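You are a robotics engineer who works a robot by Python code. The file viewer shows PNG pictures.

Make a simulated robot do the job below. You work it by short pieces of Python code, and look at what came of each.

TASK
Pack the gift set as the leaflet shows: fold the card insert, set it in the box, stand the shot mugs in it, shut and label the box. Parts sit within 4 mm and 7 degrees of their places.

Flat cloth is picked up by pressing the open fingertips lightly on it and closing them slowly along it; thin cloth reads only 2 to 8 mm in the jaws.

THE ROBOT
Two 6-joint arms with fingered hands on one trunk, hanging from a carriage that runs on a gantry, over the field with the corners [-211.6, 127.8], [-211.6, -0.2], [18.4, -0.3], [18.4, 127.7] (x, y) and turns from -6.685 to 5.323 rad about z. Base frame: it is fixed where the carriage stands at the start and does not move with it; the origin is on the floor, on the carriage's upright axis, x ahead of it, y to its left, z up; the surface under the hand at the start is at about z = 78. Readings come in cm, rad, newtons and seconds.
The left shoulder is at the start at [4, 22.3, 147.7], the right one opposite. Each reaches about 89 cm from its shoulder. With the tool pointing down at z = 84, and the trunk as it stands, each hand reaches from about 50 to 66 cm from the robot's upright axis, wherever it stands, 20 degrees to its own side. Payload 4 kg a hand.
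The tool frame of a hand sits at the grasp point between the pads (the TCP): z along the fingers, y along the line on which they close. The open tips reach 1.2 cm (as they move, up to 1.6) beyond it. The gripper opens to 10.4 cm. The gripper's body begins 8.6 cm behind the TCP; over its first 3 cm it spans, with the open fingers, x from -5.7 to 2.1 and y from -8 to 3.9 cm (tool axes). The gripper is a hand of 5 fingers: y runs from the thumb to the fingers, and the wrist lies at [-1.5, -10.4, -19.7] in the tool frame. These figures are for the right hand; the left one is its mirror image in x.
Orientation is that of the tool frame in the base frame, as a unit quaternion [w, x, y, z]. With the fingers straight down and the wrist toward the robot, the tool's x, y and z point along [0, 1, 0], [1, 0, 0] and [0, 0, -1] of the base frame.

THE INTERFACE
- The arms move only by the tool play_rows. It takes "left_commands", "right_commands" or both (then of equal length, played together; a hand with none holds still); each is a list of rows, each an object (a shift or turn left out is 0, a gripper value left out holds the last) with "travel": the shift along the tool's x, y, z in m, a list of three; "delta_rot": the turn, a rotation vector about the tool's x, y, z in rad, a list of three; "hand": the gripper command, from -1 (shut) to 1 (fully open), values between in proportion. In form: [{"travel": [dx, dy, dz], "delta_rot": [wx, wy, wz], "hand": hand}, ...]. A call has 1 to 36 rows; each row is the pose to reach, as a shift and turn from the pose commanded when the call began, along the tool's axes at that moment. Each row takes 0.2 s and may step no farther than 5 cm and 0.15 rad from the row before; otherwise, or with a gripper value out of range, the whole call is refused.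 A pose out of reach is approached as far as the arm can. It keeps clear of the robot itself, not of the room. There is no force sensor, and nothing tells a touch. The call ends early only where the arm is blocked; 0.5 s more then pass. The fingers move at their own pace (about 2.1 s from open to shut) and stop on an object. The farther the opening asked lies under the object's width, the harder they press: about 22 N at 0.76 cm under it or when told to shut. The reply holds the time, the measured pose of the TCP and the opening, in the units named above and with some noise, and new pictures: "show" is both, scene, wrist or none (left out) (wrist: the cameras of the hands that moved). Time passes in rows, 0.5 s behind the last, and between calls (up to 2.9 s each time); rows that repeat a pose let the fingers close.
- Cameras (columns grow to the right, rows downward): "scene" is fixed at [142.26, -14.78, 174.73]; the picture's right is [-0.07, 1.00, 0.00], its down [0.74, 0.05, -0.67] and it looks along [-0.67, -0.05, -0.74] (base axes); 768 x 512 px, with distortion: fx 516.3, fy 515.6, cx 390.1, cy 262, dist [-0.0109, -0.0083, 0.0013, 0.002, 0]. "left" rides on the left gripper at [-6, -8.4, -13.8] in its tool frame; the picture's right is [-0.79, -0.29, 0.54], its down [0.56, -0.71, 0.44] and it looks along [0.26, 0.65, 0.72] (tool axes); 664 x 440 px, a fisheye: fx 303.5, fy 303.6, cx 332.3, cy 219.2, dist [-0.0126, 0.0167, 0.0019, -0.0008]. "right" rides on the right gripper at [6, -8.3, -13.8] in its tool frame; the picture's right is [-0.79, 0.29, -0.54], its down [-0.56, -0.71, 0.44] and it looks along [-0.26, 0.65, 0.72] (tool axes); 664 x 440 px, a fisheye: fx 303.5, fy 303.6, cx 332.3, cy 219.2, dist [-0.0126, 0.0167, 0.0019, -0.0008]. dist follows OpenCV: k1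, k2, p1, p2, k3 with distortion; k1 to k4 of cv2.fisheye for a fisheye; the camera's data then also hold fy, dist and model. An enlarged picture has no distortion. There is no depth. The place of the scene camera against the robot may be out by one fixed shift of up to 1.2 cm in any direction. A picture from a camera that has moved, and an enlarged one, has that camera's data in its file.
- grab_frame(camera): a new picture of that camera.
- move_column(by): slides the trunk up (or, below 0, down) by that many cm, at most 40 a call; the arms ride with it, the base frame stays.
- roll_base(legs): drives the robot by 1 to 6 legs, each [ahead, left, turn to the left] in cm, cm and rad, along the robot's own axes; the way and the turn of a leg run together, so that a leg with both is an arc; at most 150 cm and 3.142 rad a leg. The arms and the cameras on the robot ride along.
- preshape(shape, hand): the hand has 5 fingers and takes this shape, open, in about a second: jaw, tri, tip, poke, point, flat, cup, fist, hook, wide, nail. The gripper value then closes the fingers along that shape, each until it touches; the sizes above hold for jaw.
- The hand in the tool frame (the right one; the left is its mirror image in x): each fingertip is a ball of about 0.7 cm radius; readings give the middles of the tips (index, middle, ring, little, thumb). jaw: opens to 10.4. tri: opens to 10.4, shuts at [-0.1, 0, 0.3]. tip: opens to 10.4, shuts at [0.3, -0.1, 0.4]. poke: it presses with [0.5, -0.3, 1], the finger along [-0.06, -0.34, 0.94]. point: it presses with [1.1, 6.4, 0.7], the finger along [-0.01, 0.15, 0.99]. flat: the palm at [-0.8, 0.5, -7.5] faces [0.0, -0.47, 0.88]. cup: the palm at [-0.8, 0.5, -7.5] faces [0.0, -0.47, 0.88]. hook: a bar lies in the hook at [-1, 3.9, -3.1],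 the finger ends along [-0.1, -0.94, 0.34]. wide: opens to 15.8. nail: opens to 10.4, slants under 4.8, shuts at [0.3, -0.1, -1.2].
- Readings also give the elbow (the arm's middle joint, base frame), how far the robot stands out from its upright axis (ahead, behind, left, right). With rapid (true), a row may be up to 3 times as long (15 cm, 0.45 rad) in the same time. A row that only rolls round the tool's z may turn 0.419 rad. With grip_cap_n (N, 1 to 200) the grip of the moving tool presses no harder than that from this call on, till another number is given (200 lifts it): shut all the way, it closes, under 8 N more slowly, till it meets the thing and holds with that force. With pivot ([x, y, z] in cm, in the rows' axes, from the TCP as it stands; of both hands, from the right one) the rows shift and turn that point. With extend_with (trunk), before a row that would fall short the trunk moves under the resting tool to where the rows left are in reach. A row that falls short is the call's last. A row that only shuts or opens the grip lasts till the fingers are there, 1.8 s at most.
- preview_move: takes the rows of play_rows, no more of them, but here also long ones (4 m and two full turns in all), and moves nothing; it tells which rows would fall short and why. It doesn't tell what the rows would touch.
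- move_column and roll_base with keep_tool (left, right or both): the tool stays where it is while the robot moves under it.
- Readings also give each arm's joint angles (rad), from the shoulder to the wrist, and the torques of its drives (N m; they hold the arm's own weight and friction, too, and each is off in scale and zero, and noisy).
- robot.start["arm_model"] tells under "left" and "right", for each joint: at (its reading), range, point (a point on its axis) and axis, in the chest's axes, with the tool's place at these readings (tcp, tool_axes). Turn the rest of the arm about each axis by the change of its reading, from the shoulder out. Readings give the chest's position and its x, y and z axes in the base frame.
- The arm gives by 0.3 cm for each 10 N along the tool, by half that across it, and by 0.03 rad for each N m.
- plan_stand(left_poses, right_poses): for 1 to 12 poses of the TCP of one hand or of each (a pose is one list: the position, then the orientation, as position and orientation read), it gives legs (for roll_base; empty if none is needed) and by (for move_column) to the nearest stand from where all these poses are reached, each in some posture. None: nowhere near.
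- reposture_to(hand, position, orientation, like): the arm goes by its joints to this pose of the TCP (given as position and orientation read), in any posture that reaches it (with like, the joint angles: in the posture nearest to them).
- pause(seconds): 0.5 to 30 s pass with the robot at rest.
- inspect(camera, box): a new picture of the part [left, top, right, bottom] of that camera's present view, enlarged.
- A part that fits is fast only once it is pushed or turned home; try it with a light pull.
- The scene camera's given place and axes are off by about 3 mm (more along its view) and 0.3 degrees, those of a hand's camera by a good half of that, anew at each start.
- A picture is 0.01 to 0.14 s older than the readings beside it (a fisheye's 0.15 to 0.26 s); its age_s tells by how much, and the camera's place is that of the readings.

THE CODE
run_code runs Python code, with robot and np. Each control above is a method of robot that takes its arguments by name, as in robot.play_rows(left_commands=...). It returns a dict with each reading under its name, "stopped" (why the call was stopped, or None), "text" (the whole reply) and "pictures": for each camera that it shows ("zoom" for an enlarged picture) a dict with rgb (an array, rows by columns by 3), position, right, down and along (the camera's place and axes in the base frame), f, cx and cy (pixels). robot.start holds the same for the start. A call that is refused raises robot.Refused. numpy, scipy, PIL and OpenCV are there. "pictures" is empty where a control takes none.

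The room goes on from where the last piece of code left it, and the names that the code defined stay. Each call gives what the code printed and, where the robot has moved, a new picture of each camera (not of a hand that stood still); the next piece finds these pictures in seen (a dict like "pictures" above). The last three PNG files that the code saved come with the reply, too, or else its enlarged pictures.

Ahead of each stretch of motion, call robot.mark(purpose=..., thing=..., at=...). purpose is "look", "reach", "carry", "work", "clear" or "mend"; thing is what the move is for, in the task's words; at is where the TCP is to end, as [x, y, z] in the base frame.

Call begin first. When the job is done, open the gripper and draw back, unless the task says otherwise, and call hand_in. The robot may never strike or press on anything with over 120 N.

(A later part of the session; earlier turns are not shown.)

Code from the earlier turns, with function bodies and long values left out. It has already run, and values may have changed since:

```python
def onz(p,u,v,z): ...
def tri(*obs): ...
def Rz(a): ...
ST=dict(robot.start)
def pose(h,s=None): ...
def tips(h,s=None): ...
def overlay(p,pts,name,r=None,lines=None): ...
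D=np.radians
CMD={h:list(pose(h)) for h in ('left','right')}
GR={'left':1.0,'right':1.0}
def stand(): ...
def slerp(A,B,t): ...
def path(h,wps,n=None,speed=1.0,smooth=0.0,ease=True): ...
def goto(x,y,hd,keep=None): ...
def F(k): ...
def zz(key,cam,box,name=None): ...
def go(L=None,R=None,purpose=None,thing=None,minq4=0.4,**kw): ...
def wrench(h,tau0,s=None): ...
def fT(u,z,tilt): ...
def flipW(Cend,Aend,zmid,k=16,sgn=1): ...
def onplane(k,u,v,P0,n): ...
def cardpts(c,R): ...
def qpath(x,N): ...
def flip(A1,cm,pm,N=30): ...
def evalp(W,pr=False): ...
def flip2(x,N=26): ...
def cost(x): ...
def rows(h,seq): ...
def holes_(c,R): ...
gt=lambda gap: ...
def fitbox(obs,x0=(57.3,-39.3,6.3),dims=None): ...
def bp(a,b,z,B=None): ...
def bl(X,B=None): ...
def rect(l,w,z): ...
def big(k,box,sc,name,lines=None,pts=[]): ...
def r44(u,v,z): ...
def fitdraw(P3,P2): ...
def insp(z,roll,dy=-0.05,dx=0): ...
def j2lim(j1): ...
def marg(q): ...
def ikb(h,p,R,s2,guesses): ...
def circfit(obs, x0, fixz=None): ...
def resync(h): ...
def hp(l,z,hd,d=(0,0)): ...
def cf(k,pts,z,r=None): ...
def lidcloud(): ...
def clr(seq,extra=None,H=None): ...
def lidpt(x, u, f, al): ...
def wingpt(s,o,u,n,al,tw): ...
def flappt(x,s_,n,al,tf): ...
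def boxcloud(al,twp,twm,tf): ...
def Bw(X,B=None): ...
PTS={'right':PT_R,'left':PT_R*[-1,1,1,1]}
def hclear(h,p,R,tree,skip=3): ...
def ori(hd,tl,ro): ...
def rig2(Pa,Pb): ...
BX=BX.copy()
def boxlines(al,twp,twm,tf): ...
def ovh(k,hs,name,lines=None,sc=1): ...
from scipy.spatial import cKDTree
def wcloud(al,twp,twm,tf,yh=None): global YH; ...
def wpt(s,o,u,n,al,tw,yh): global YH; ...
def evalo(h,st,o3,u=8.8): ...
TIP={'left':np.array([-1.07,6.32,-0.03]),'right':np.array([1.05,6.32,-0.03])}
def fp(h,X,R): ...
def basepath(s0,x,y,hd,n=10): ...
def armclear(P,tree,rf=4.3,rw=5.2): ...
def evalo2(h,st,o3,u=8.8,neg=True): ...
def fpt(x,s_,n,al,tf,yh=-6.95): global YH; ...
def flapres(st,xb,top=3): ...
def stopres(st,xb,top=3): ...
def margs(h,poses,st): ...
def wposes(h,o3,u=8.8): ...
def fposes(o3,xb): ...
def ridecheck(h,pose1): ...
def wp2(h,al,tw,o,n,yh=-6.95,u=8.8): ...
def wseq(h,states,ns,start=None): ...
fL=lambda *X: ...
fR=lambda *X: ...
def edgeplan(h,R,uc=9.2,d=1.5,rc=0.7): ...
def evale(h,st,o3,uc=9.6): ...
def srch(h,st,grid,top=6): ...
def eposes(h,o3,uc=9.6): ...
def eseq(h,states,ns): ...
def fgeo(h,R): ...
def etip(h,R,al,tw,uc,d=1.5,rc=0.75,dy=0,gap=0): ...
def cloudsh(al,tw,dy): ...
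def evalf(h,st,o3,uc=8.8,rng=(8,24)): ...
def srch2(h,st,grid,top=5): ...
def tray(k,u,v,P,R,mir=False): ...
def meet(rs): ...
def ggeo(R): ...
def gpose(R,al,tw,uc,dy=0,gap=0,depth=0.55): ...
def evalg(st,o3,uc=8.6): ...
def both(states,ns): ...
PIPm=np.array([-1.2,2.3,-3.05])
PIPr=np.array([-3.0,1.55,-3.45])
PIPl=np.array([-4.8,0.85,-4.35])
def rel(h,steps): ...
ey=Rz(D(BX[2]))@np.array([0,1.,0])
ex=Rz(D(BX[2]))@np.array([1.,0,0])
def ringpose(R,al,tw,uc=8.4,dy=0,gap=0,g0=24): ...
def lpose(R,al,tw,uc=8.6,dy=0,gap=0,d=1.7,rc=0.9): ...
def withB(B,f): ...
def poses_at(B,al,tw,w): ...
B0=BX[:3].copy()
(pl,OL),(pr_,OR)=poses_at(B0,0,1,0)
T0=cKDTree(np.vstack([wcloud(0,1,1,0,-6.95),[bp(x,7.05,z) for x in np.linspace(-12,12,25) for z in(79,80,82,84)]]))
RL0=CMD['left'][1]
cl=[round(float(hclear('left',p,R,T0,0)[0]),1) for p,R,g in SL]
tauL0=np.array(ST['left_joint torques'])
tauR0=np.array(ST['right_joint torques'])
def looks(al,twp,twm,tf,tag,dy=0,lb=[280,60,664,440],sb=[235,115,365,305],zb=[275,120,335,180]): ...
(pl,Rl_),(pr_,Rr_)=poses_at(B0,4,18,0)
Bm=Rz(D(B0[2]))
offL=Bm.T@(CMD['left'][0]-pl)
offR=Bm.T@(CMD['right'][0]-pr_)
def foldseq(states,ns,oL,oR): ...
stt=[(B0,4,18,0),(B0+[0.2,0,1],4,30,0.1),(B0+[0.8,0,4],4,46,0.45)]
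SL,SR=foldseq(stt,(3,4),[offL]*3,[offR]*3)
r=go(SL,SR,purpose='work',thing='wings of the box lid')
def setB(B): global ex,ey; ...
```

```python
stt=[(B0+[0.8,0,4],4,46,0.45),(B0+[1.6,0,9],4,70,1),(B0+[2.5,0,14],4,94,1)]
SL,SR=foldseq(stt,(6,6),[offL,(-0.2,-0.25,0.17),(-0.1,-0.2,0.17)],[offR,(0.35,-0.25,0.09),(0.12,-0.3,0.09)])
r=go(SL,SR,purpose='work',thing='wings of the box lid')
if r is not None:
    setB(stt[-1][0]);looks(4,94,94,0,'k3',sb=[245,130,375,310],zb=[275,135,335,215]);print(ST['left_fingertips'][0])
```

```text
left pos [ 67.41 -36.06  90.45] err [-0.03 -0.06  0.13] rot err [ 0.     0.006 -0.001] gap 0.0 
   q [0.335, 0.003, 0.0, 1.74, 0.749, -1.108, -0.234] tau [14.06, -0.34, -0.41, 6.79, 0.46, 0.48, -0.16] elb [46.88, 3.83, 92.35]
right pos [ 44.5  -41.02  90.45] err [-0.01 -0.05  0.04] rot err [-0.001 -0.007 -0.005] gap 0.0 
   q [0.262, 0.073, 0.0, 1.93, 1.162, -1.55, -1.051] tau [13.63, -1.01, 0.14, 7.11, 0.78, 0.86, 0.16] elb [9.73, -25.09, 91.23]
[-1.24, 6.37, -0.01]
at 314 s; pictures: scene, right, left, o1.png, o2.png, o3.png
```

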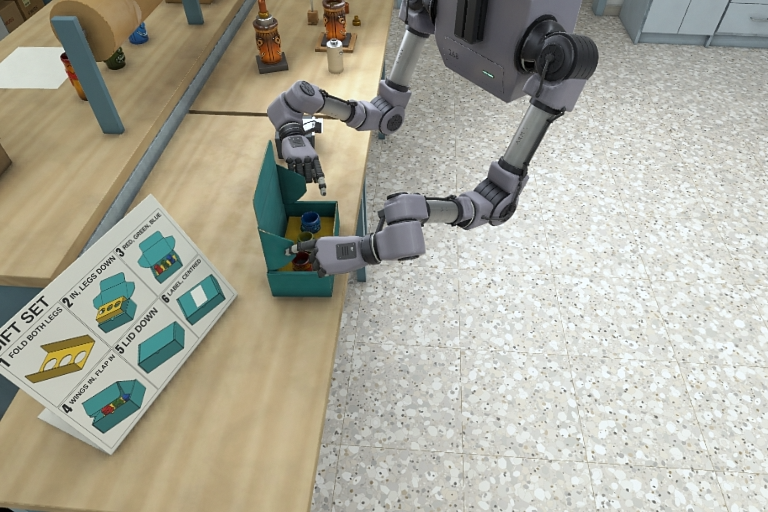

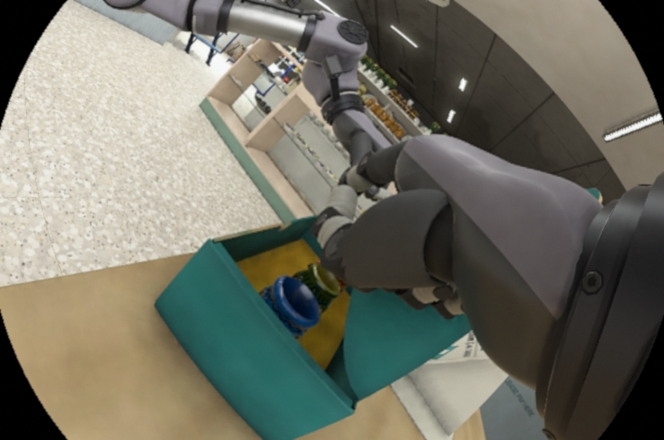

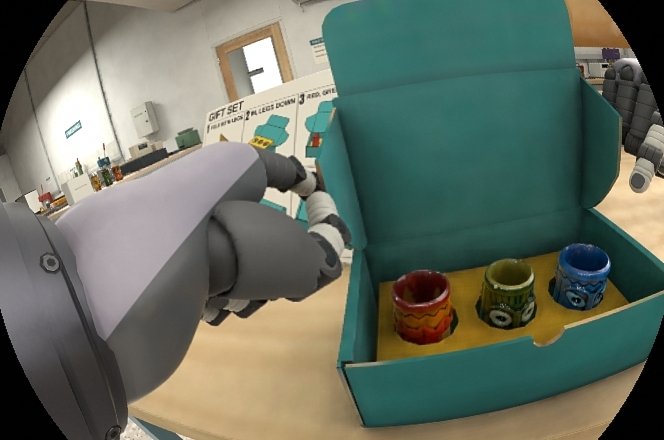

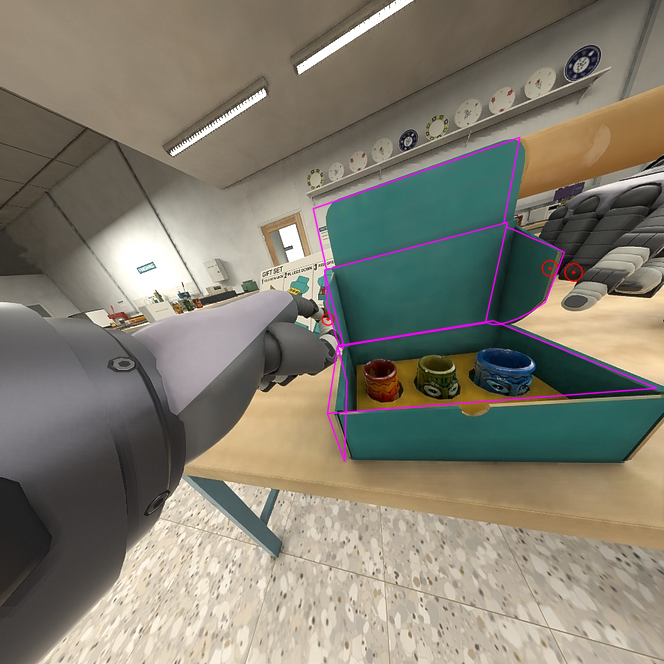

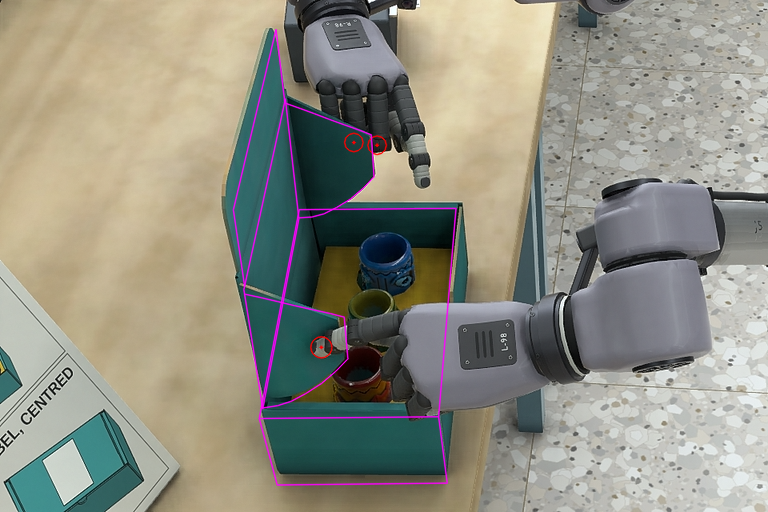

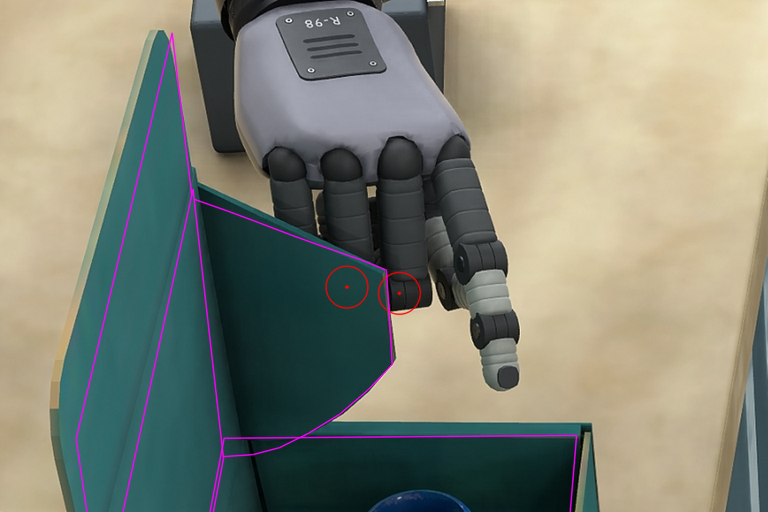

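```python
zz('k3a','left',[290,90,450,250],'x1.png');zz('k3b','left',[520,60,664,240],'x2.png');zz('k3c','scene',[255,215,345,300],'x3.png')
obs=[('k3s',(1,-1,0),276,473),('k3s',(1,1,0),449,475),('k3s',(-1,1,1),464,203),('k3s',(1,-1,1),260,409),('k3l',(1,1,0),349,461),('k3l',(-1,1,0),626,461),('k3l',(1,1,1),335,416)]
x=fitbox(obs,(56,-41,5),[24.7,14.1,8.35]);setB(x)
pr,Rr_=pose('right');print([bl(pr+Rr_@P_).round(2) for P_ in(PIPm,PIPr,PIPl)],bl(tips('left')[0]).round(2),bl(tips('right')[0]).round(2))
```

```text
[ 55.93 -41.1    3.95] [ 4.1  1.4 -1.9 -0.7 -4.5 -0.2  2.  -0.4  5.3  0.4 -2.8  5.4  0.9 -4.4]
[array([-10.77,   0.49,  94.39]), array([-10.84,  -1.49,  94.63]), array([-11.12,  -3.48,  95.32])] [12.54 -1.25 93.84] [-7.14  4.48 93.43]
at 314 s; pictures: x1.png, x2.png, x3.png
```

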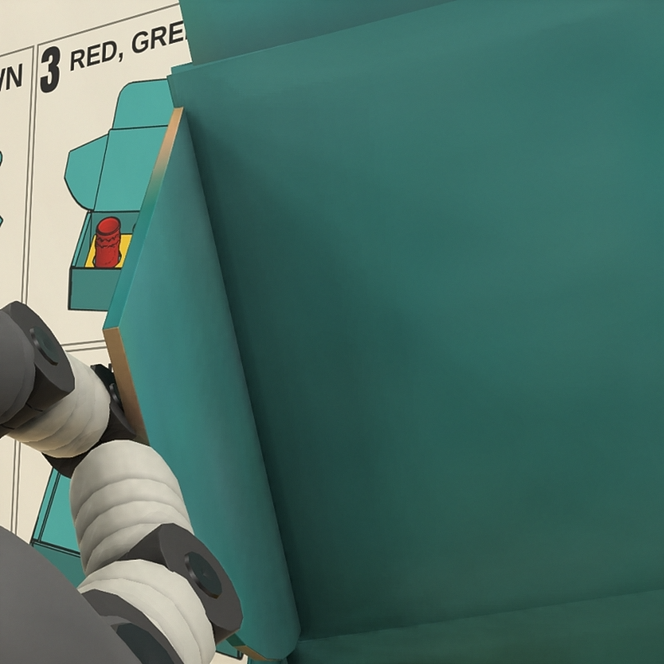

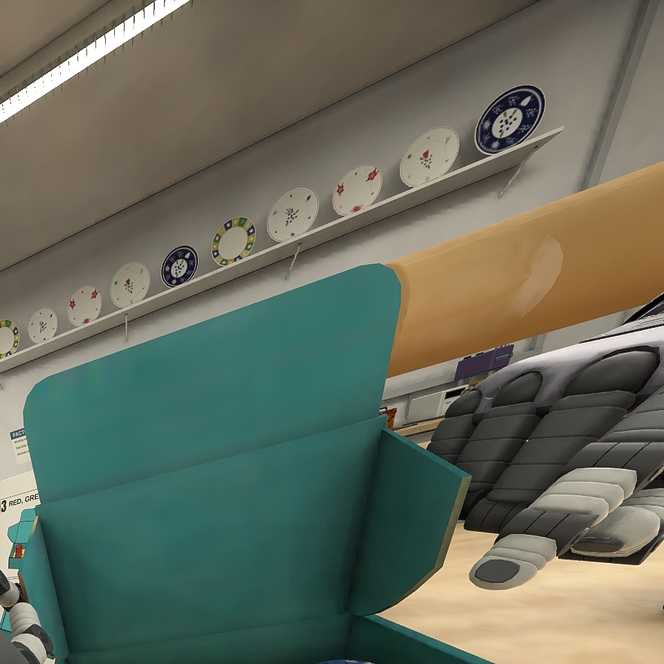

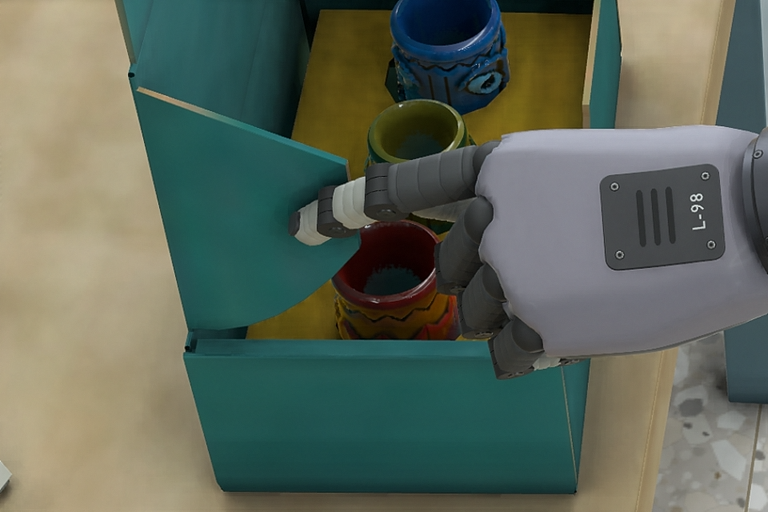

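```python
for nm,a,b in(('+x tip top',('k3c',348,160),('k3a',112,329)),('+x root top',('k3c',138,89),('k3a',178,108)),('-x tip top',('k3z',386,272),('k3b',467,476)),('-x tip low',('k3z',395,358),('k3b',441,563)),('-x root top',('k3z',198,184),('k3b',385,429))):
    X,e=tri((F(a[0]),*a[1:]),(F(b[0]),*b[1:]));print(nm,bl(X).round(2),e)
for nm,k,u,v in(('+x wall inner','k3c',300,340),('+x wall inner','k3c',480,340),('+x outer','k3c',300,356),('-x wall inner','k3z',400,435),('-x inner','k3z',570,436),('-x outer','k3z',570,424)):
    print(nm,bl(onz(F(k),u,v,86.7)).round(2))
```

```text
+x tip top [12.04  0.42 96.43] [0.05, 0.05]
+x root top [11.16 -6.62 99.09] [0.01, 0.01]
-x tip top [-9.43  0.38 96.44] [0.01, 0.01]
-x tip low [-9.5   0.24 92.29] [0.04, 0.04]
-x root top [-11.34  -6.53  99.01] [0.03, 0.03]
+x wall inner [11.89 -2.72 86.7 ]
+x wall inner [11.86  4.02 86.7 ]
+x outer [12.68 -2.62 86.7 ]
-x wall inner [-11.33  -0.42  86.7 ]
-x inner [-11.31   6.39  86.7 ]
-x outer [-12.03   6.34  86.7 ]
at 314 s; pictures: none, as the robot has not moved
```

```python
def swing(h,cp,das,dx=0,dxs=None,dy=0):
    p,R=CMD[h];c=bl(p+R@cp);v=c[1:]-[-6.95,86.5];out=[]
    for i,da in enumerate(das):
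        a=D(da);w=np.array([v[0]*np.cos(a)+v[1]*np.sin(a),-v[0]*np.sin(a)+v[1]*np.cos(a)])
        out.append((bp(c[0]+(dx if dxs is None else dxs[i]),w[0]-6.95+dy*(i+1)/len(das),w[1]+86.5)-R@cp,R,GR[h]))
    return out
das=[0,1,3,6,9,12]
SL=swing('left',TIP['left'],das,dxs=[-0.4,-0.85,-1.15,-1.25,-1.25,-1.25]);SR=swing('right',PIPr,das,dxs=[-0.15,-0.35,-0.5,-0.5,-0.5,-0.5])
for da in(12,30,40,44):
    T=cKDTree(cloudsh(2+da,95,0));a=swing('left',TIP['left'],[da],-1.25)[0];b=swing('right',PIPr,[da],-0.5)[0]
    idx=[i for i in range(30) if i not in(7,10,13)];S=PTS['right'][idx];d=T.query(b[0]+S[:,:3]@b[1].T)[0]-S[:,3]
    print(da,np.round(hclear('left',a[0],a[1],T,4),1),round(d.min(),1),idx[d.argmin()],bl(a[0]+a[1]@TIP['left']).round(1),bl(b[0]+b[1]@PIPr).round(1))
r=go(SL,SR,purpose='work',thing='wings and lid of the box')
if r is not None:
    looks(14,96,99,0,'k4',sb=[245,130,375,310],zb=[275,135,345,225])
```

```text
12 [1.1 4. ] 0.3 15 [11.4  0.2 92.3] [-11.3   0.1  93.3]
30 [ 0.8 16. ] 0.2 15 [11.4  1.7 89.8] [-11.3   1.9  90.7]
40 [ 0.4 16. ] 0.2 17 [11.4  2.1 88.2] [-11.3   2.5  89.1]
44 [ 0.3 16. ] -0.1 17 [11.4  2.2 87.6] [-11.3   2.6  88.5]
left pos [ 66.16 -34.76  88.84] err [ 0.06 -0.03 -0.11] rot err [-0.001  0.003  0.   ] gap 9.59 
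   q [0.274, 0.0, 0.0, 1.784, 0.754, -1.096, -0.25] tau [13.52, -0.22, -0.42, 6.65, 0.3, 0.46, -0.11] elb [45.65, 5.36, 91.42]
right pos [ 43.88 -39.56  89.16] err [-0.02 -0.11  0.07] rot err [-0.003 -0.007 -0.004] gap 0.0 
   q [0.209, 0.054, 0.0, 1.963, 1.143, -1.548, -1.07] tau [11.51, -0.47, 0.0, 7.5, 0.63, 0.57, 0.17] elb [8.85, -23.76, 90.32]
at 316 s; pictures: scene, right, left, o1.png, o2.png, o3.png
```

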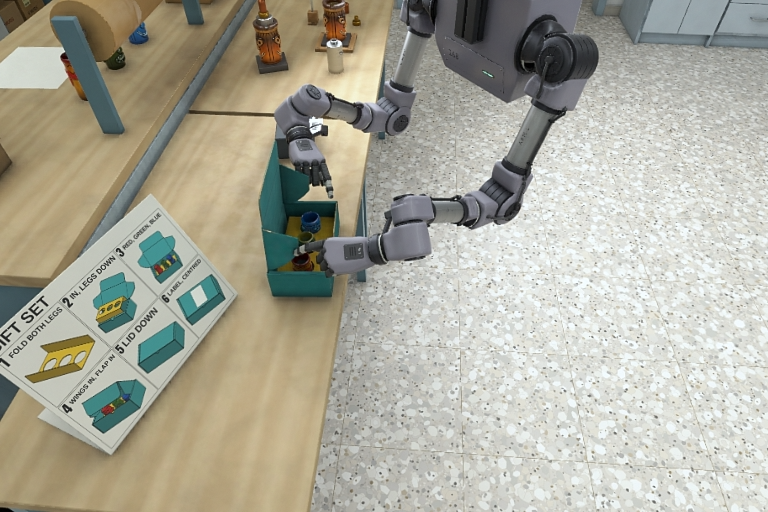

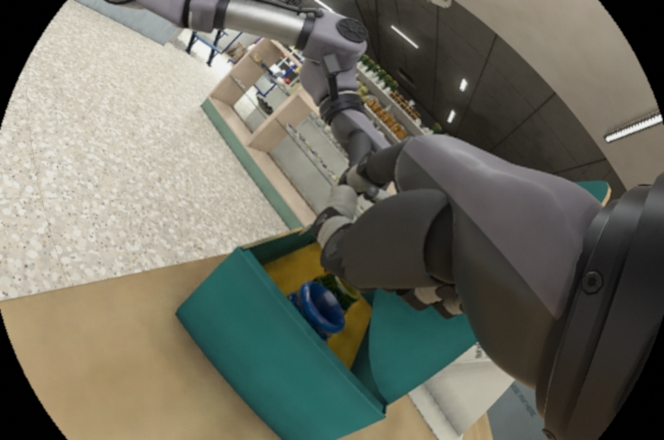

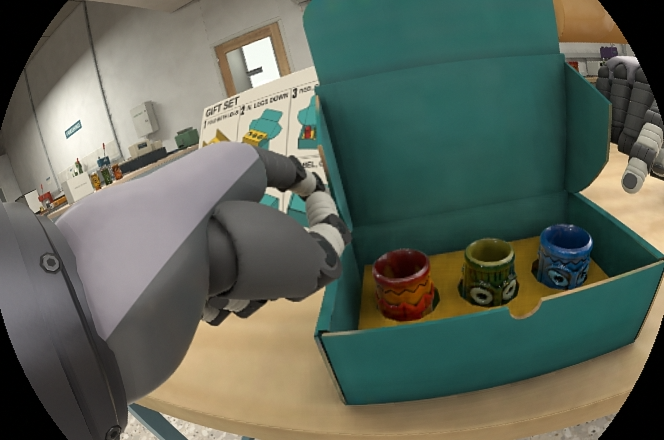

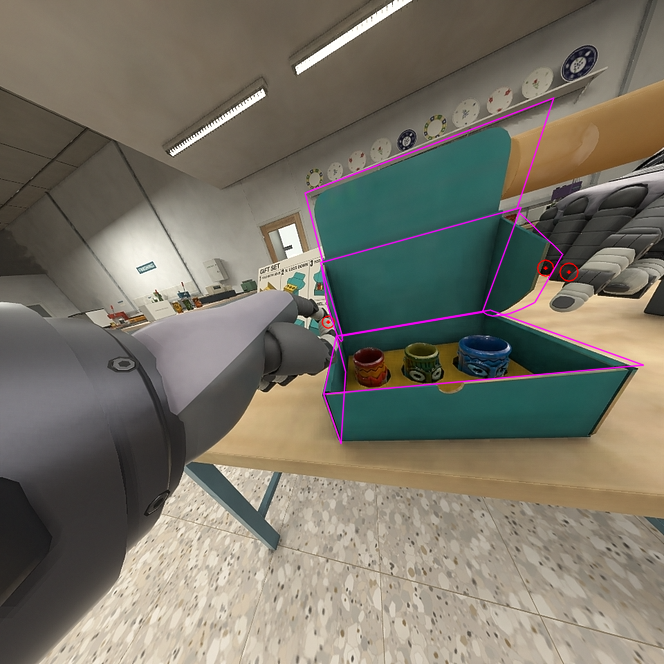

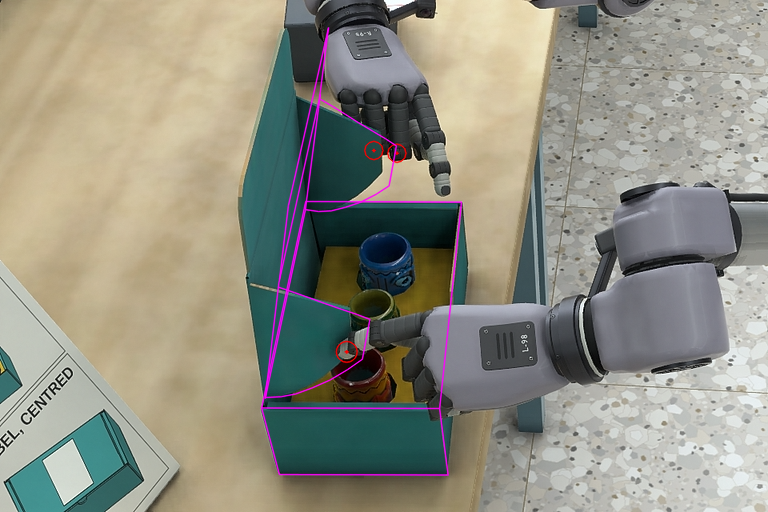

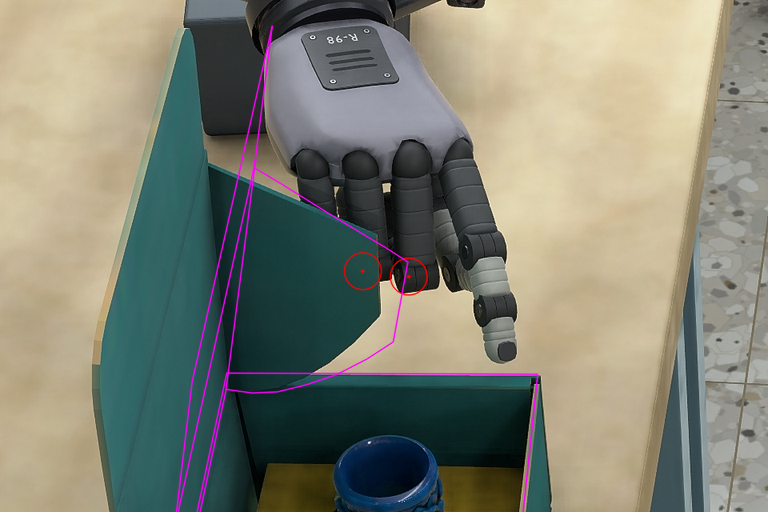

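```python
def lw(al,tw,o,u,n=0.72): return fp('left',bp(*wingpt(1,o,u,n,al,tw)),CMD['left'][1])+(GR['left'],)
def rw(al,tw,o,u,n=0.62): return (bp(*wingpt(-1,o,u,n,al,tw))-CMD['right'][1]@PIPl,CMD['right'][1],GR['right'])
def inw(s,X,al,tw):
    O=wingpt(s,0,0,0,al,tw);c=np.array([wingpt(s,1,0,0,al,tw),wingpt(s,0,1,0,al,tw),wingpt(s,0,0,1,al,tw)])-O;return c@(bl(X)-O)
zz('k4b','left',[520,60,664,240]);zz('k4c','scene',[255,215,345,300],'x3.png');zz('k4a','left',[290,90,450,250],'x1.png')
print(bl(onz(F('k4z'),377,235,96.1)).round(2),bl(onz(F('k4z'),208,165,99.05)).round(2))
for tw in(96,99): print('L',inw(1,CMD['left'][0]+CMD['left'][1]@TIP['left'],4.5,tw).round(2))
for tw in(100,103): print('R',inw(-1,CMD['right'][0]+CMD['right'][1]@PIPl,4.5,tw).round(2),inw(-1,CMD['right'][0]+CMD['right'][1]@PIPr,4.5,tw).round(2))
for tw in(110,125,130):
    T=cKDTree(cloudsh(0,tw,0));a=lw(0,tw,5.8,8.3);b=rw(0,tw,5.8,8.3)
    idx=[i for i in range(30) if i not in(13,)];S=PTS['right'][idx];d=T.query(b[0]+S[:,:3]@b[1].T)[0]-S[:,3]
    Sa=a[0]+PTS['left'][:,:3]@a[1].T;Sb=b[0]+PTS['right'][:,:3]@b[1].T
    print(tw,np.round(hclear('left',a[0],a[1],T,3),1),np.sort(d)[:3].round(1),np.array(idx)[np.argsort(d)[:3]],'hands',(np.linalg.norm(Sa[:,None]-Sb,axis=2)-PTS['left'][:,3:]-PTS['right'][:,3]).min().round(1),margs('left',[a[:2]],stand()),margs('right',[b[:2]],stand()))
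```

```text
[-10.34   1.08  96.1 ] [-11.24  -5.77  99.05]
L [6.67 6.32 0.82]
L [6.62 6.32 1.16]
R [4.34 7.82 1.08] [6.4  7.29 1.16]
R [4.28 7.82 1.3 ] [6.33 7.29 1.5 ]
110 [1.6 3. ] [0.2 0.4 0.8] [15 10 12] hands 12.8 (np.float64(0.5587746896441087), np.float64(50.67042930426147)) (np.float64(0.35945546468120115), np.float64(10.934585509477163))
125 [1.9 3. ] [0.1 0.7 1. ] [15 10 14] hands 10.0 (np.float64(0.3452748787630281), np.float64(49.12232334089058)) (np.float64(0.35845668746487735), np.float64(11.528288819896542))
130 [2. 3.] [0.1 0.8 0.9] [15 10 14] hands 9.1 (np.float64(0.27555479043028497), np.float64(48.58681139057606)) (np.float64(0.36012682714713584), np.float64(11.680517050042397))
at 316 s; pictures: x3.png, x1.png
```

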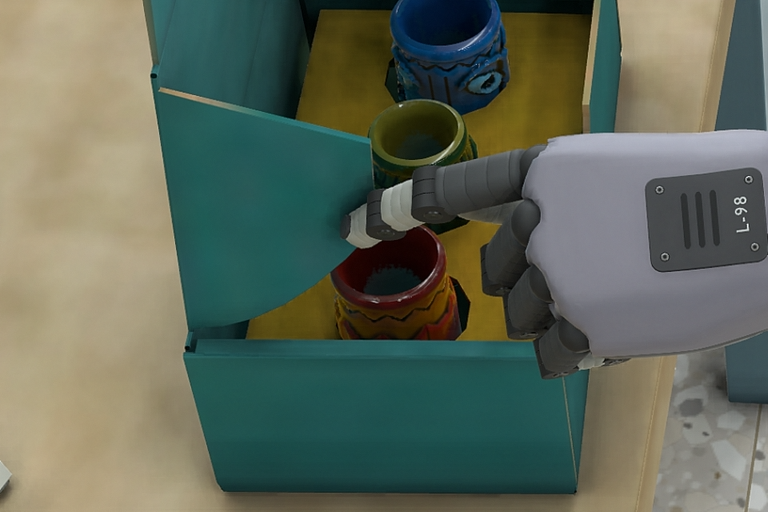

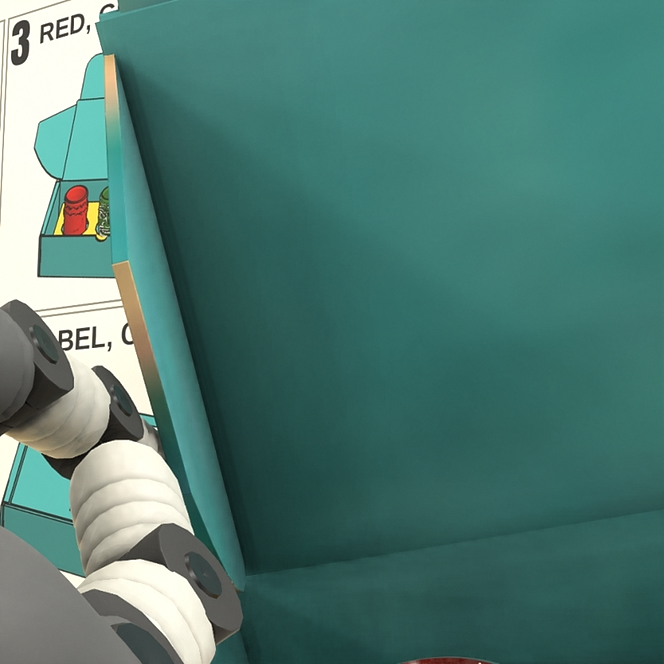

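```python
def interp_states(f,states,ns):
    out=[]
    for a,b,n in zip(states[:-1],states[1:],ns):
        for t in np.linspace(0,1,n+1)[1:]: out.append(f(*(np.array(a,float)*(1-t)+np.array(b,float)*t)))
    return out
SL=interp_states(lw,[(4.5,96,6.67,6.32,0.82),(2,100,5.4,8.2,0.82),(1,113,5.5,8.3,0.82),(1,128,6.05,8.3,0.82)],(4,3,4))
SR=interp_states(rw,[(4.5,97.5,4.38,7.82,0.9),(2,101,4.7,8.2,0.9),(1,113,5.2,8.3,0.9),(1,128,5.95,8.3,0.9)],(4,3,4))
r=go(SL,SR,purpose='work',thing='wings of the box lid')
if r is not None:
    looks(1,128,128,0,'k5',sb=[245,130,375,310],zb=[265,135,345,275])
```

```text
left pos [ 63.14 -36.73  91.31] err [ 0.1  -0.01 -0.08] rot err [-0.001  0.006  0.002] gap 0.02 
   q [0.284, -0.126, 0.0, 1.843, 0.621, -1.168, -0.227] tau [12.85, -2.89, -0.48, 6.8, 0.46, 0.59, -0.13] elb [42.4, 2.09, 91.5]
right pos [ 47.15 -39.01  89.97] err [ 0.02 -0.1   0.12] rot err [-0.003 -0.007 -0.004] gap 0.0 
   q [0.265, -0.054, 0.0, 1.913, 1.042, -1.583, -1.084] tau [12.83, -1.67, 0.0, 7.3, 0.59, 0.66, 0.15] elb [13.09, -22.43, 91.16]
at 319 s; pictures: scene, right, left, o1.png, o2.png, o3.png
```

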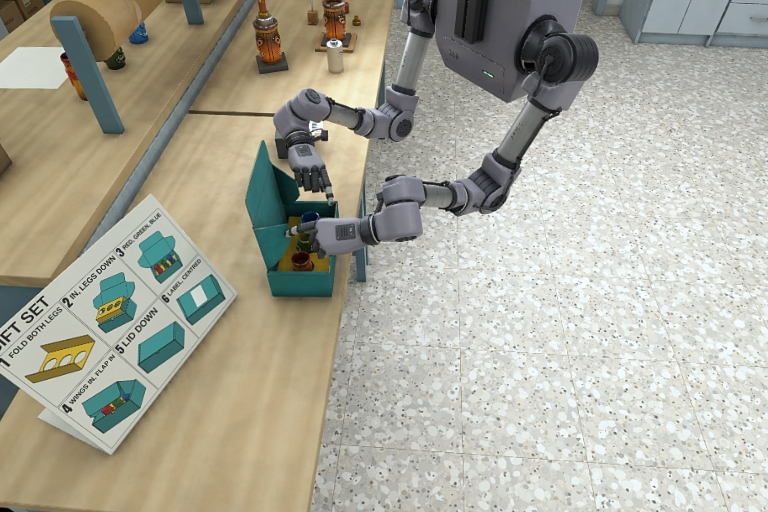

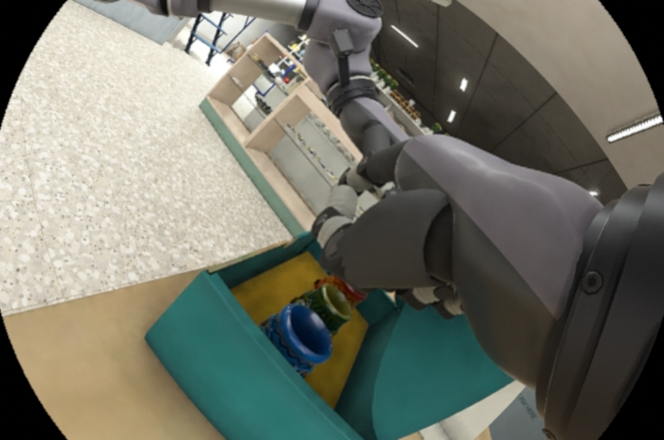

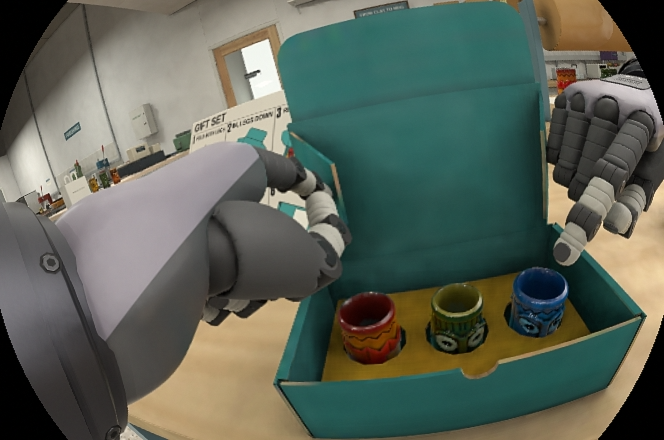

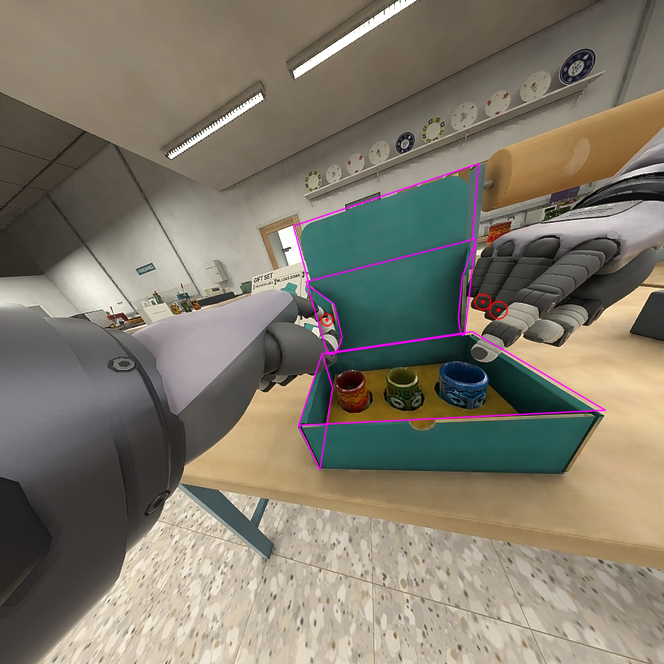

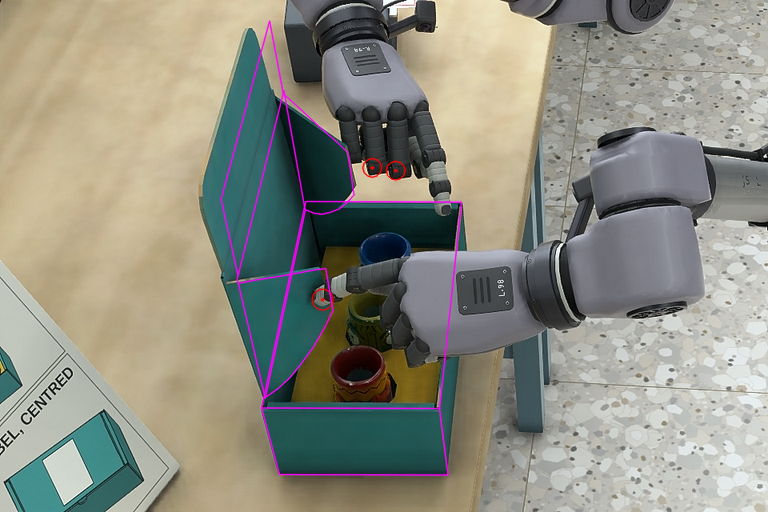

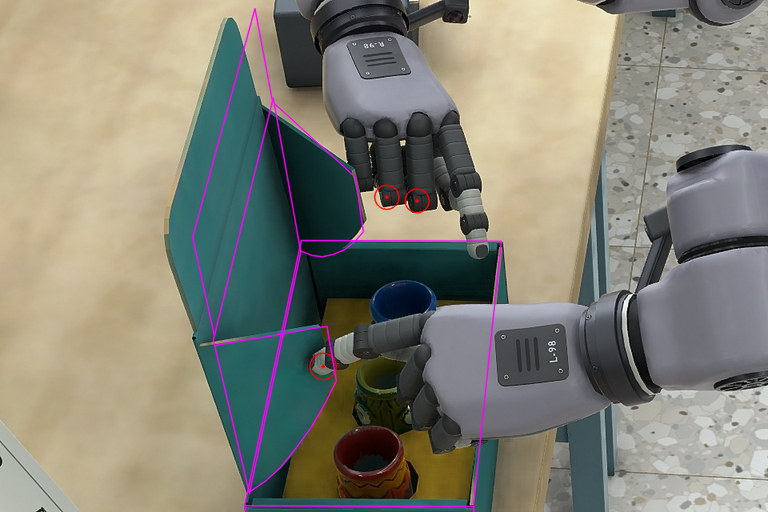

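```python
SL=interp_states(lw,[(1,128,6.05,8.3,0.82),(0,108,5.7,8.4,0.82),(0,91,5.4,8.5,0.82)],(3,3))
SR=interp_states(rw,[(1,128,5.95,8.3,0.9),(0,108,5.0,8.4,0.9),(0,91,4.0,8.5,0.9)],(3,3))
r=go(SL,SR,purpose='work',thing='wings of the box lid')
if r is not None:
    looks(0,91,91,0,'k6',sb=[245,130,375,310],zb=[265,135,345,275]);zz('k6a','left',[290,90,450,250],'x1.png');zz('k6b','left',[520,60,664,240],'x2.png');overlay(F('k6z'),[],'x3.png',lines=boxlines(0,91,91,0))
```

```text
left pos [ 66.8  -36.57  91.63] err [-0.03 -0.1  -0.05] rot err [ 0.     0.003 -0.002] gap 0.02 
   q [0.349, -0.021, 0.0, 1.763, 0.717, -1.14, -0.213] tau [14.37, -1.17, -0.51, 7.25, 0.11, 0.76, -0.07] elb [46.58, 3.22, 92.41]
right pos [ 43.55 -40.57  90.08] err [ 0.1  -0.04 -0.06] rot err [-0.002 -0.003 -0.001] gap 0.0 
   q [0.234, 0.094, 0.0, 1.962, 1.18, -1.545, -1.045] tau [12.6, 0.8, 0.14, 6.85, 0.46, 0.71, 0.14] elb [8.62, -24.66, 91.03]
at 320 s; pictures: scene, right, left, x1.png, x2.png, x3.png
```

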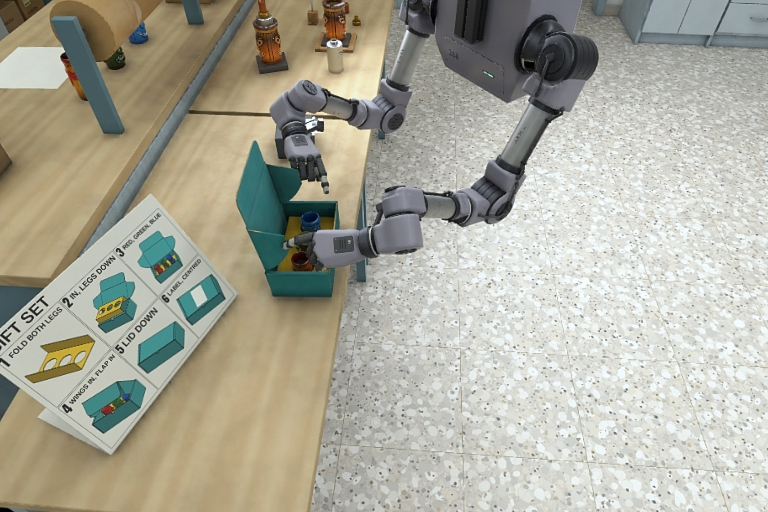

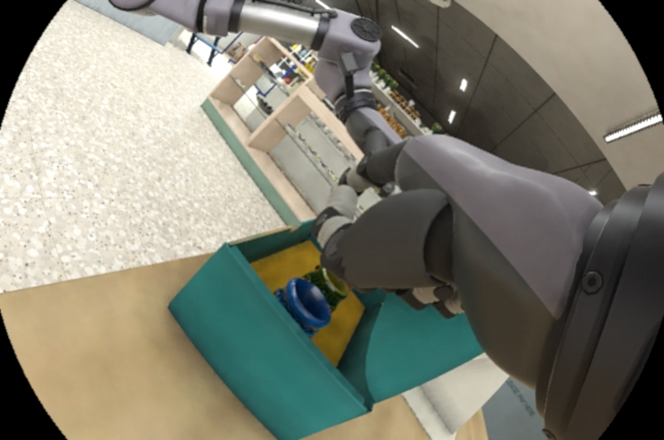

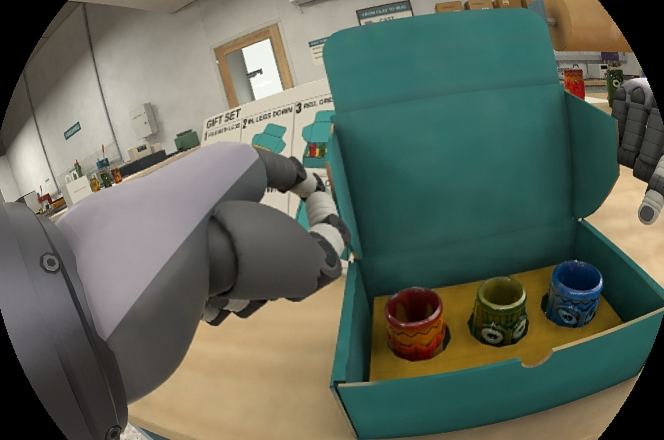

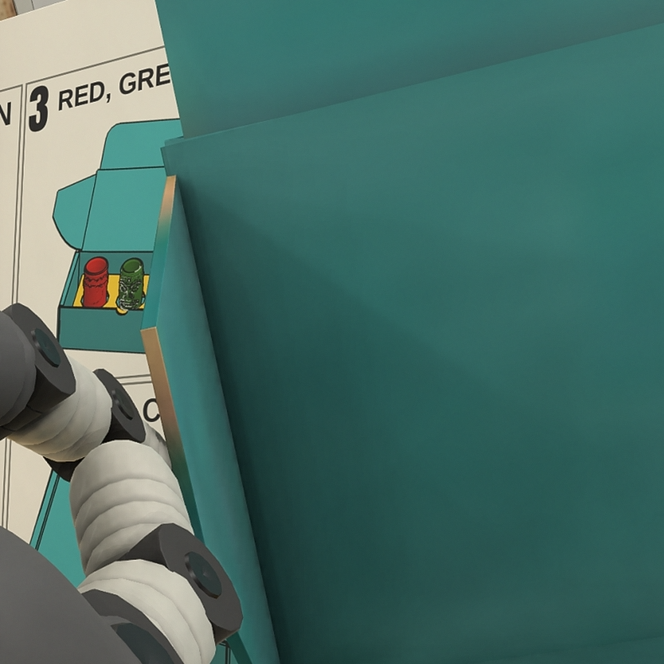

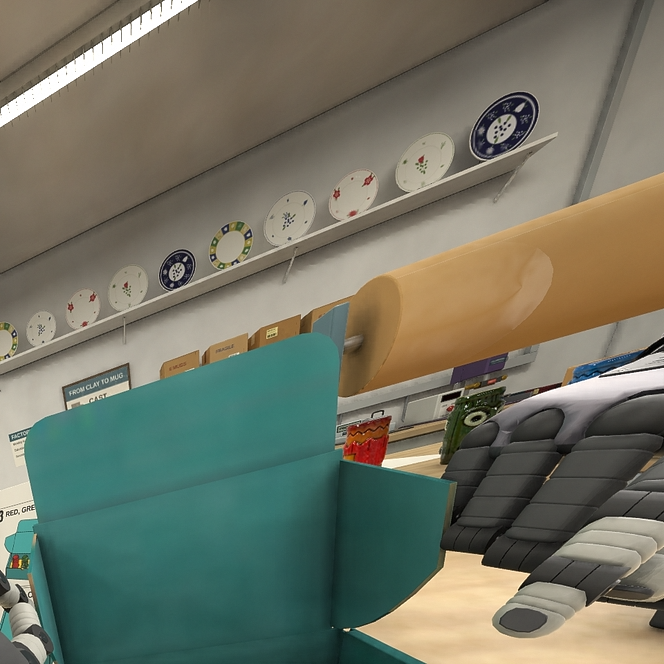

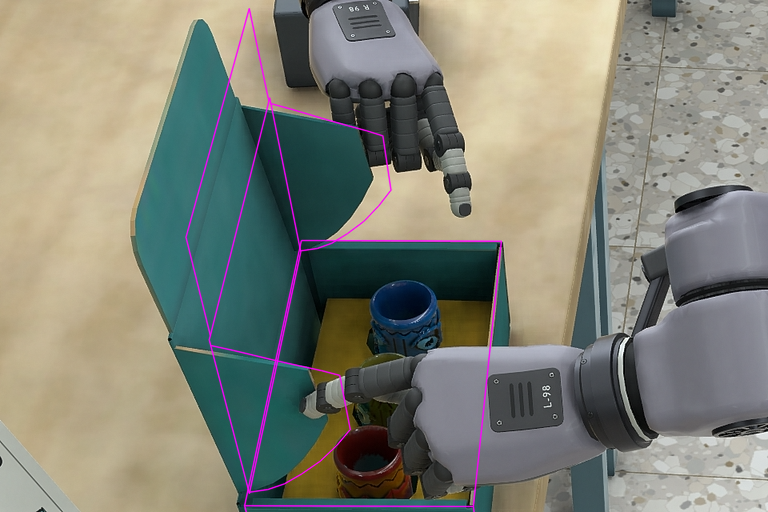

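```python
zz('k6c','scene',[245,205,345,300]);zz('k6d','scene',[250,140,335,215],'x3.png')
X1,e=tri((F('k6z'),355,128),(F('k6b'),451,482));print('-x tip top',bl(X1).round(2),e)
X2,e=tri((F('k6z'),242,107),(F('k6b'),341,461));print('-x root top',bl(X2).round(2),e)
X3,e=tri((F('k6z'),311,370),(F('k6a'),149,329));print('+x tip top',bl(X3).round(2),e)
X4,e=tri((F('k6z'),179,347),(F('k6a'),171,176));print('+x root top',bl(X4).round(2),e)
IM=np.array([1.1,3.0,-8.6]);IP=np.array([1.2,5.2,-4.4]);ID=np.array([1.1,5.95,-1.9]);IT=TIP['right'];TH=np.array([1.87,3.09,-2.71])
pr,Rr_=pose('right')
for nm,P_ in(('IM',IM),('IP',IP),('ID',ID),('IT',IT),('TH',TH),('PIPm',PIPm),('PIPr',PIPr),('PIPl',PIPl)): print(nm,bl(pr+Rr_@P_).round(2))
print('left ball',bl(tips('left')[0]).round(2))
overlay(F('k6b'),[pr+Rr_@P_ for P_ in(IM,IP,ID,IT,TH,PIPm,PIPr,PIPl)],'x1.png',r=0.85);overlay(F('k6d'),[pr+Rr_@P_ for P_ in(IM,IP,ID,IT,TH,PIPm,PIPr,PIPl)],'x2.png',r=0.85)
```

```text
-x tip top [-11.19  -1.74  97.25] [0.09, 0.09]
-x root top [-11.22  -8.91  98.88] [0.11, 0.11]
+x tip top [11.23 -1.5  97.25] [0.03, 0.03]
+x root top [11.26 -8.77 99.01] [0.09, 0.09]
IM [-14.93   2.91  98.74]
IP [-11.14   4.28  96.25]
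ID [-9.24  4.72 94.51]
IT [-7.97  4.98 93.11]
TH [-12.13   4.14  93.65]
PIPm [-11.67   1.01  94.01]
PIPr [-11.72  -0.97  94.26]
PIPl [-12.    -2.96  94.95]
left ball [11.99 -1.67 94.95]
at 320 s; pictures: x3.png, x1.png, x2.png
```

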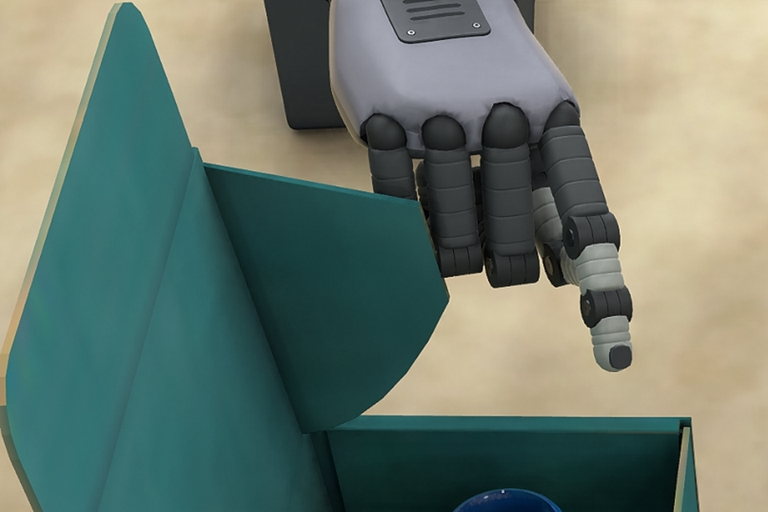

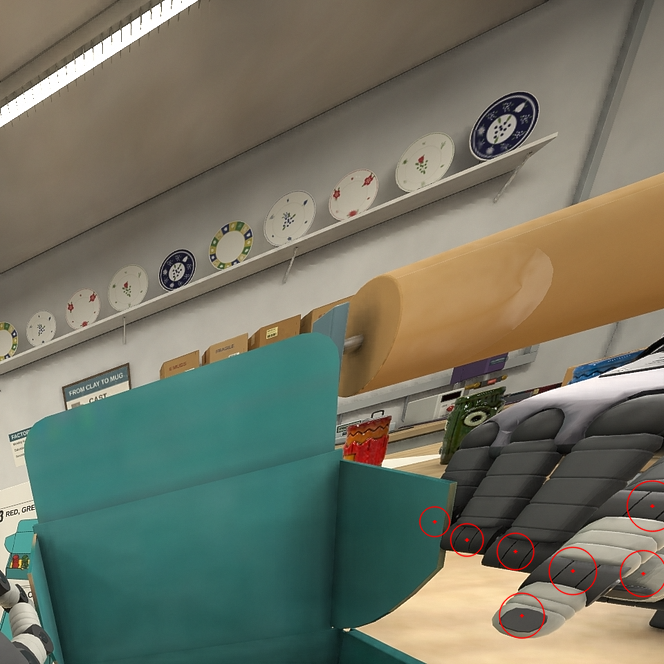

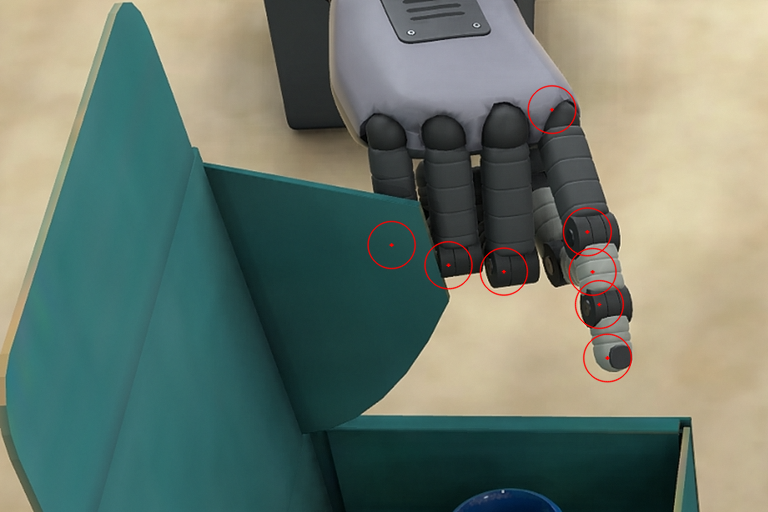

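```python
from scipy.optimize import brentq
def segd(a,b,c,d,n=40):
    t=np.linspace(0,1,n)[:,None];A=a+(b-a)*t;v=d-c;s=np.clip((A-c)@v/(v@v),0,1)[:,None];Q=c+s*v;dd=np.linalg.norm(A-Q,axis=1);i=dd.argmin();return dd[i],A[i],Q[i],s[i,0]
def wl(o,u,al,yh,x=-11.2):  # point on the -x wing (at 90 deg), o from lid plane
    a=D(al);return np.array([x,yh+u*np.sin(a)+o*np.cos(a),86.5+u*np.cos(a)-o*np.sin(a)])
def towing(X,al,yh):
    a=D(al);v=X[1:]-[yh,86.5];return v[0]*np.cos(a)-v[1]*np.sin(a),v[0]*np.sin(a)+v[1]*np.cos(a)
UTOP=lambda o:12.62-(o-0.3)*(12.62-10.0)/7.0
print([np.round(towing(bl(X),-8,-7.25),2) for X in(X1,X2,X3,X4)])
def hook(Rb,al,yh,oc=5.8,g=0.0,xk=-12.1):
    E0,E1=wl(0.3,UTOP(0.3),al,yh),wl(7.3,UTOP(7.3),al,yh);C=wl(oc,UTOP(oc),al,yh);a=D(al-0)
    nrm=np.cross([1,0,0],(E1-E0)/np.linalg.norm(E1-E0))
    base=np.array([xk,0,0])-Rb@PIPm*[1,0,0];ip=Rb@IP
    def P(h): return np.r_[base[0],(C+h*nrm-ip)[1:]]
    def gap(h):
        p=P(h);return min(segd(p+Rb@IM,p+Rb@IP,E0,E1)[0]-0.95-0.1,segd(p+Rb@IP,p+Rb@ID,E0,E1)[0]-0.82-0.1,segd(p+Rb@ID,p+Rb@IT,E0,E1)[0]-0.7-0.1)
    hs=np.arange(6,0,-0.02);h=next(h for h in hs if gap(h)<=g);return P(h)
for o3 in((28,30,-10),(20,30,0),(20,35,8),(15,40,10),(20,40,0),(15,30,15),(22,45,5)):
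    Rb=ori(*o3);p=hook(Rb,-8,-7.25);out=[]
    for nm,P_ in(('m',PIPm),('r',PIPr),('l',PIPl),('th',TH),('ip',IP),('it',IT)):
        X=p+Rb@P_;o,u=towing(X,-8,-7.25);out.append('%s x%.1f o%.1f dn%.1f'%(nm,X[0],o,UTOP(o)-u))
    print(o3,' | '.join(out),np.round(margs('right',[(bp(*p),Rz(D(BX[2]))@Rb)],stand()),2))
```

```text
[array([6.95, 9.88]), array([ 0.08, 12.49]), array([7.19, 9.84]), array([ 0.24, 12.6 ])]
(28, 30, -10) m x-12.1 o2.8 dn1.5 | r x-12.2 o0.9 dn1.7 | l x-12.5 o-1.0 dn1.5 | th x-12.5 o5.8 dn1.2 | ip x-11.5 o6.3 dn-1.6 | it x-8.3 o6.5 dn1.6 [0.42 8.15]
(20, 30, 0) m x-12.1 o3.0 dn2.1 | r x-12.3 o1.0 dn2.6 | l x-12.7 o-0.9 dn2.6 | th x-12.3 o6.2 dn1.3 | ip x-11.2 o6.2 dn-1.3 | it x-8.2 o6.7 dn1.8 [0.41 8.07]
(20, 35, 8) m x-12.1 o3.3 dn2.3 | r x-12.1 o1.4 dn3.1 | l x-12.4 o-0.7 dn3.4 | th x-12.6 o6.5 dn1.0 | ip x-11.5 o6.3 dn-1.5 | it x-8.5 o7.5 dn1.2 [0.39 7.42]
(15, 40, 10) m x-12.1 o3.5 dn2.5 | r x-12.2 o1.5 dn3.4 | l x-12.6 o-0.6 dn3.9 | th x-12.4 o6.7 dn1.1 | ip x-11.6 o6.3 dn-1.4 | it x-8.2 o7.4 dn1.0 [0.5 6.5]
(20, 40, 0) m x-12.1 o3.2 dn2.2 | r x-12.3 o1.2 dn2.9 | l x-12.7 o-0.8 dn3.1 | th x-12.4 o6.3 dn1.2 | ip x-11.6 o6.3 dn-1.4 | it x-8.2 o7.0 dn1.1 [0.55 6.67]
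(15, 30, 15) m x-12.1 o3.5 dn2.6 | r x-12.2 o1.5 dn3.5 | l x-12.5 o-0.6 dn4.0 | th x-12.5 o6.6 dn1.0 | ip x-11.1 o6.2 dn-1.2 | it x-8.4 o7.5 dn1.6 [0.32 7.84]
(22, 45, 5) m x-12.1 o3.4 dn2.3 | r x-12.1 o1.4 dn3.2 | l x-12.3 o-0.7 dn3.6 | th x-12.7 o6.6 dn1.1 | ip x-12.1 o6.3 dn-1.5 | it x-8.6 o7.6 dn0.5 [0.49 6.09]
at 320 s; pictures: none, as the robot has not moved
```

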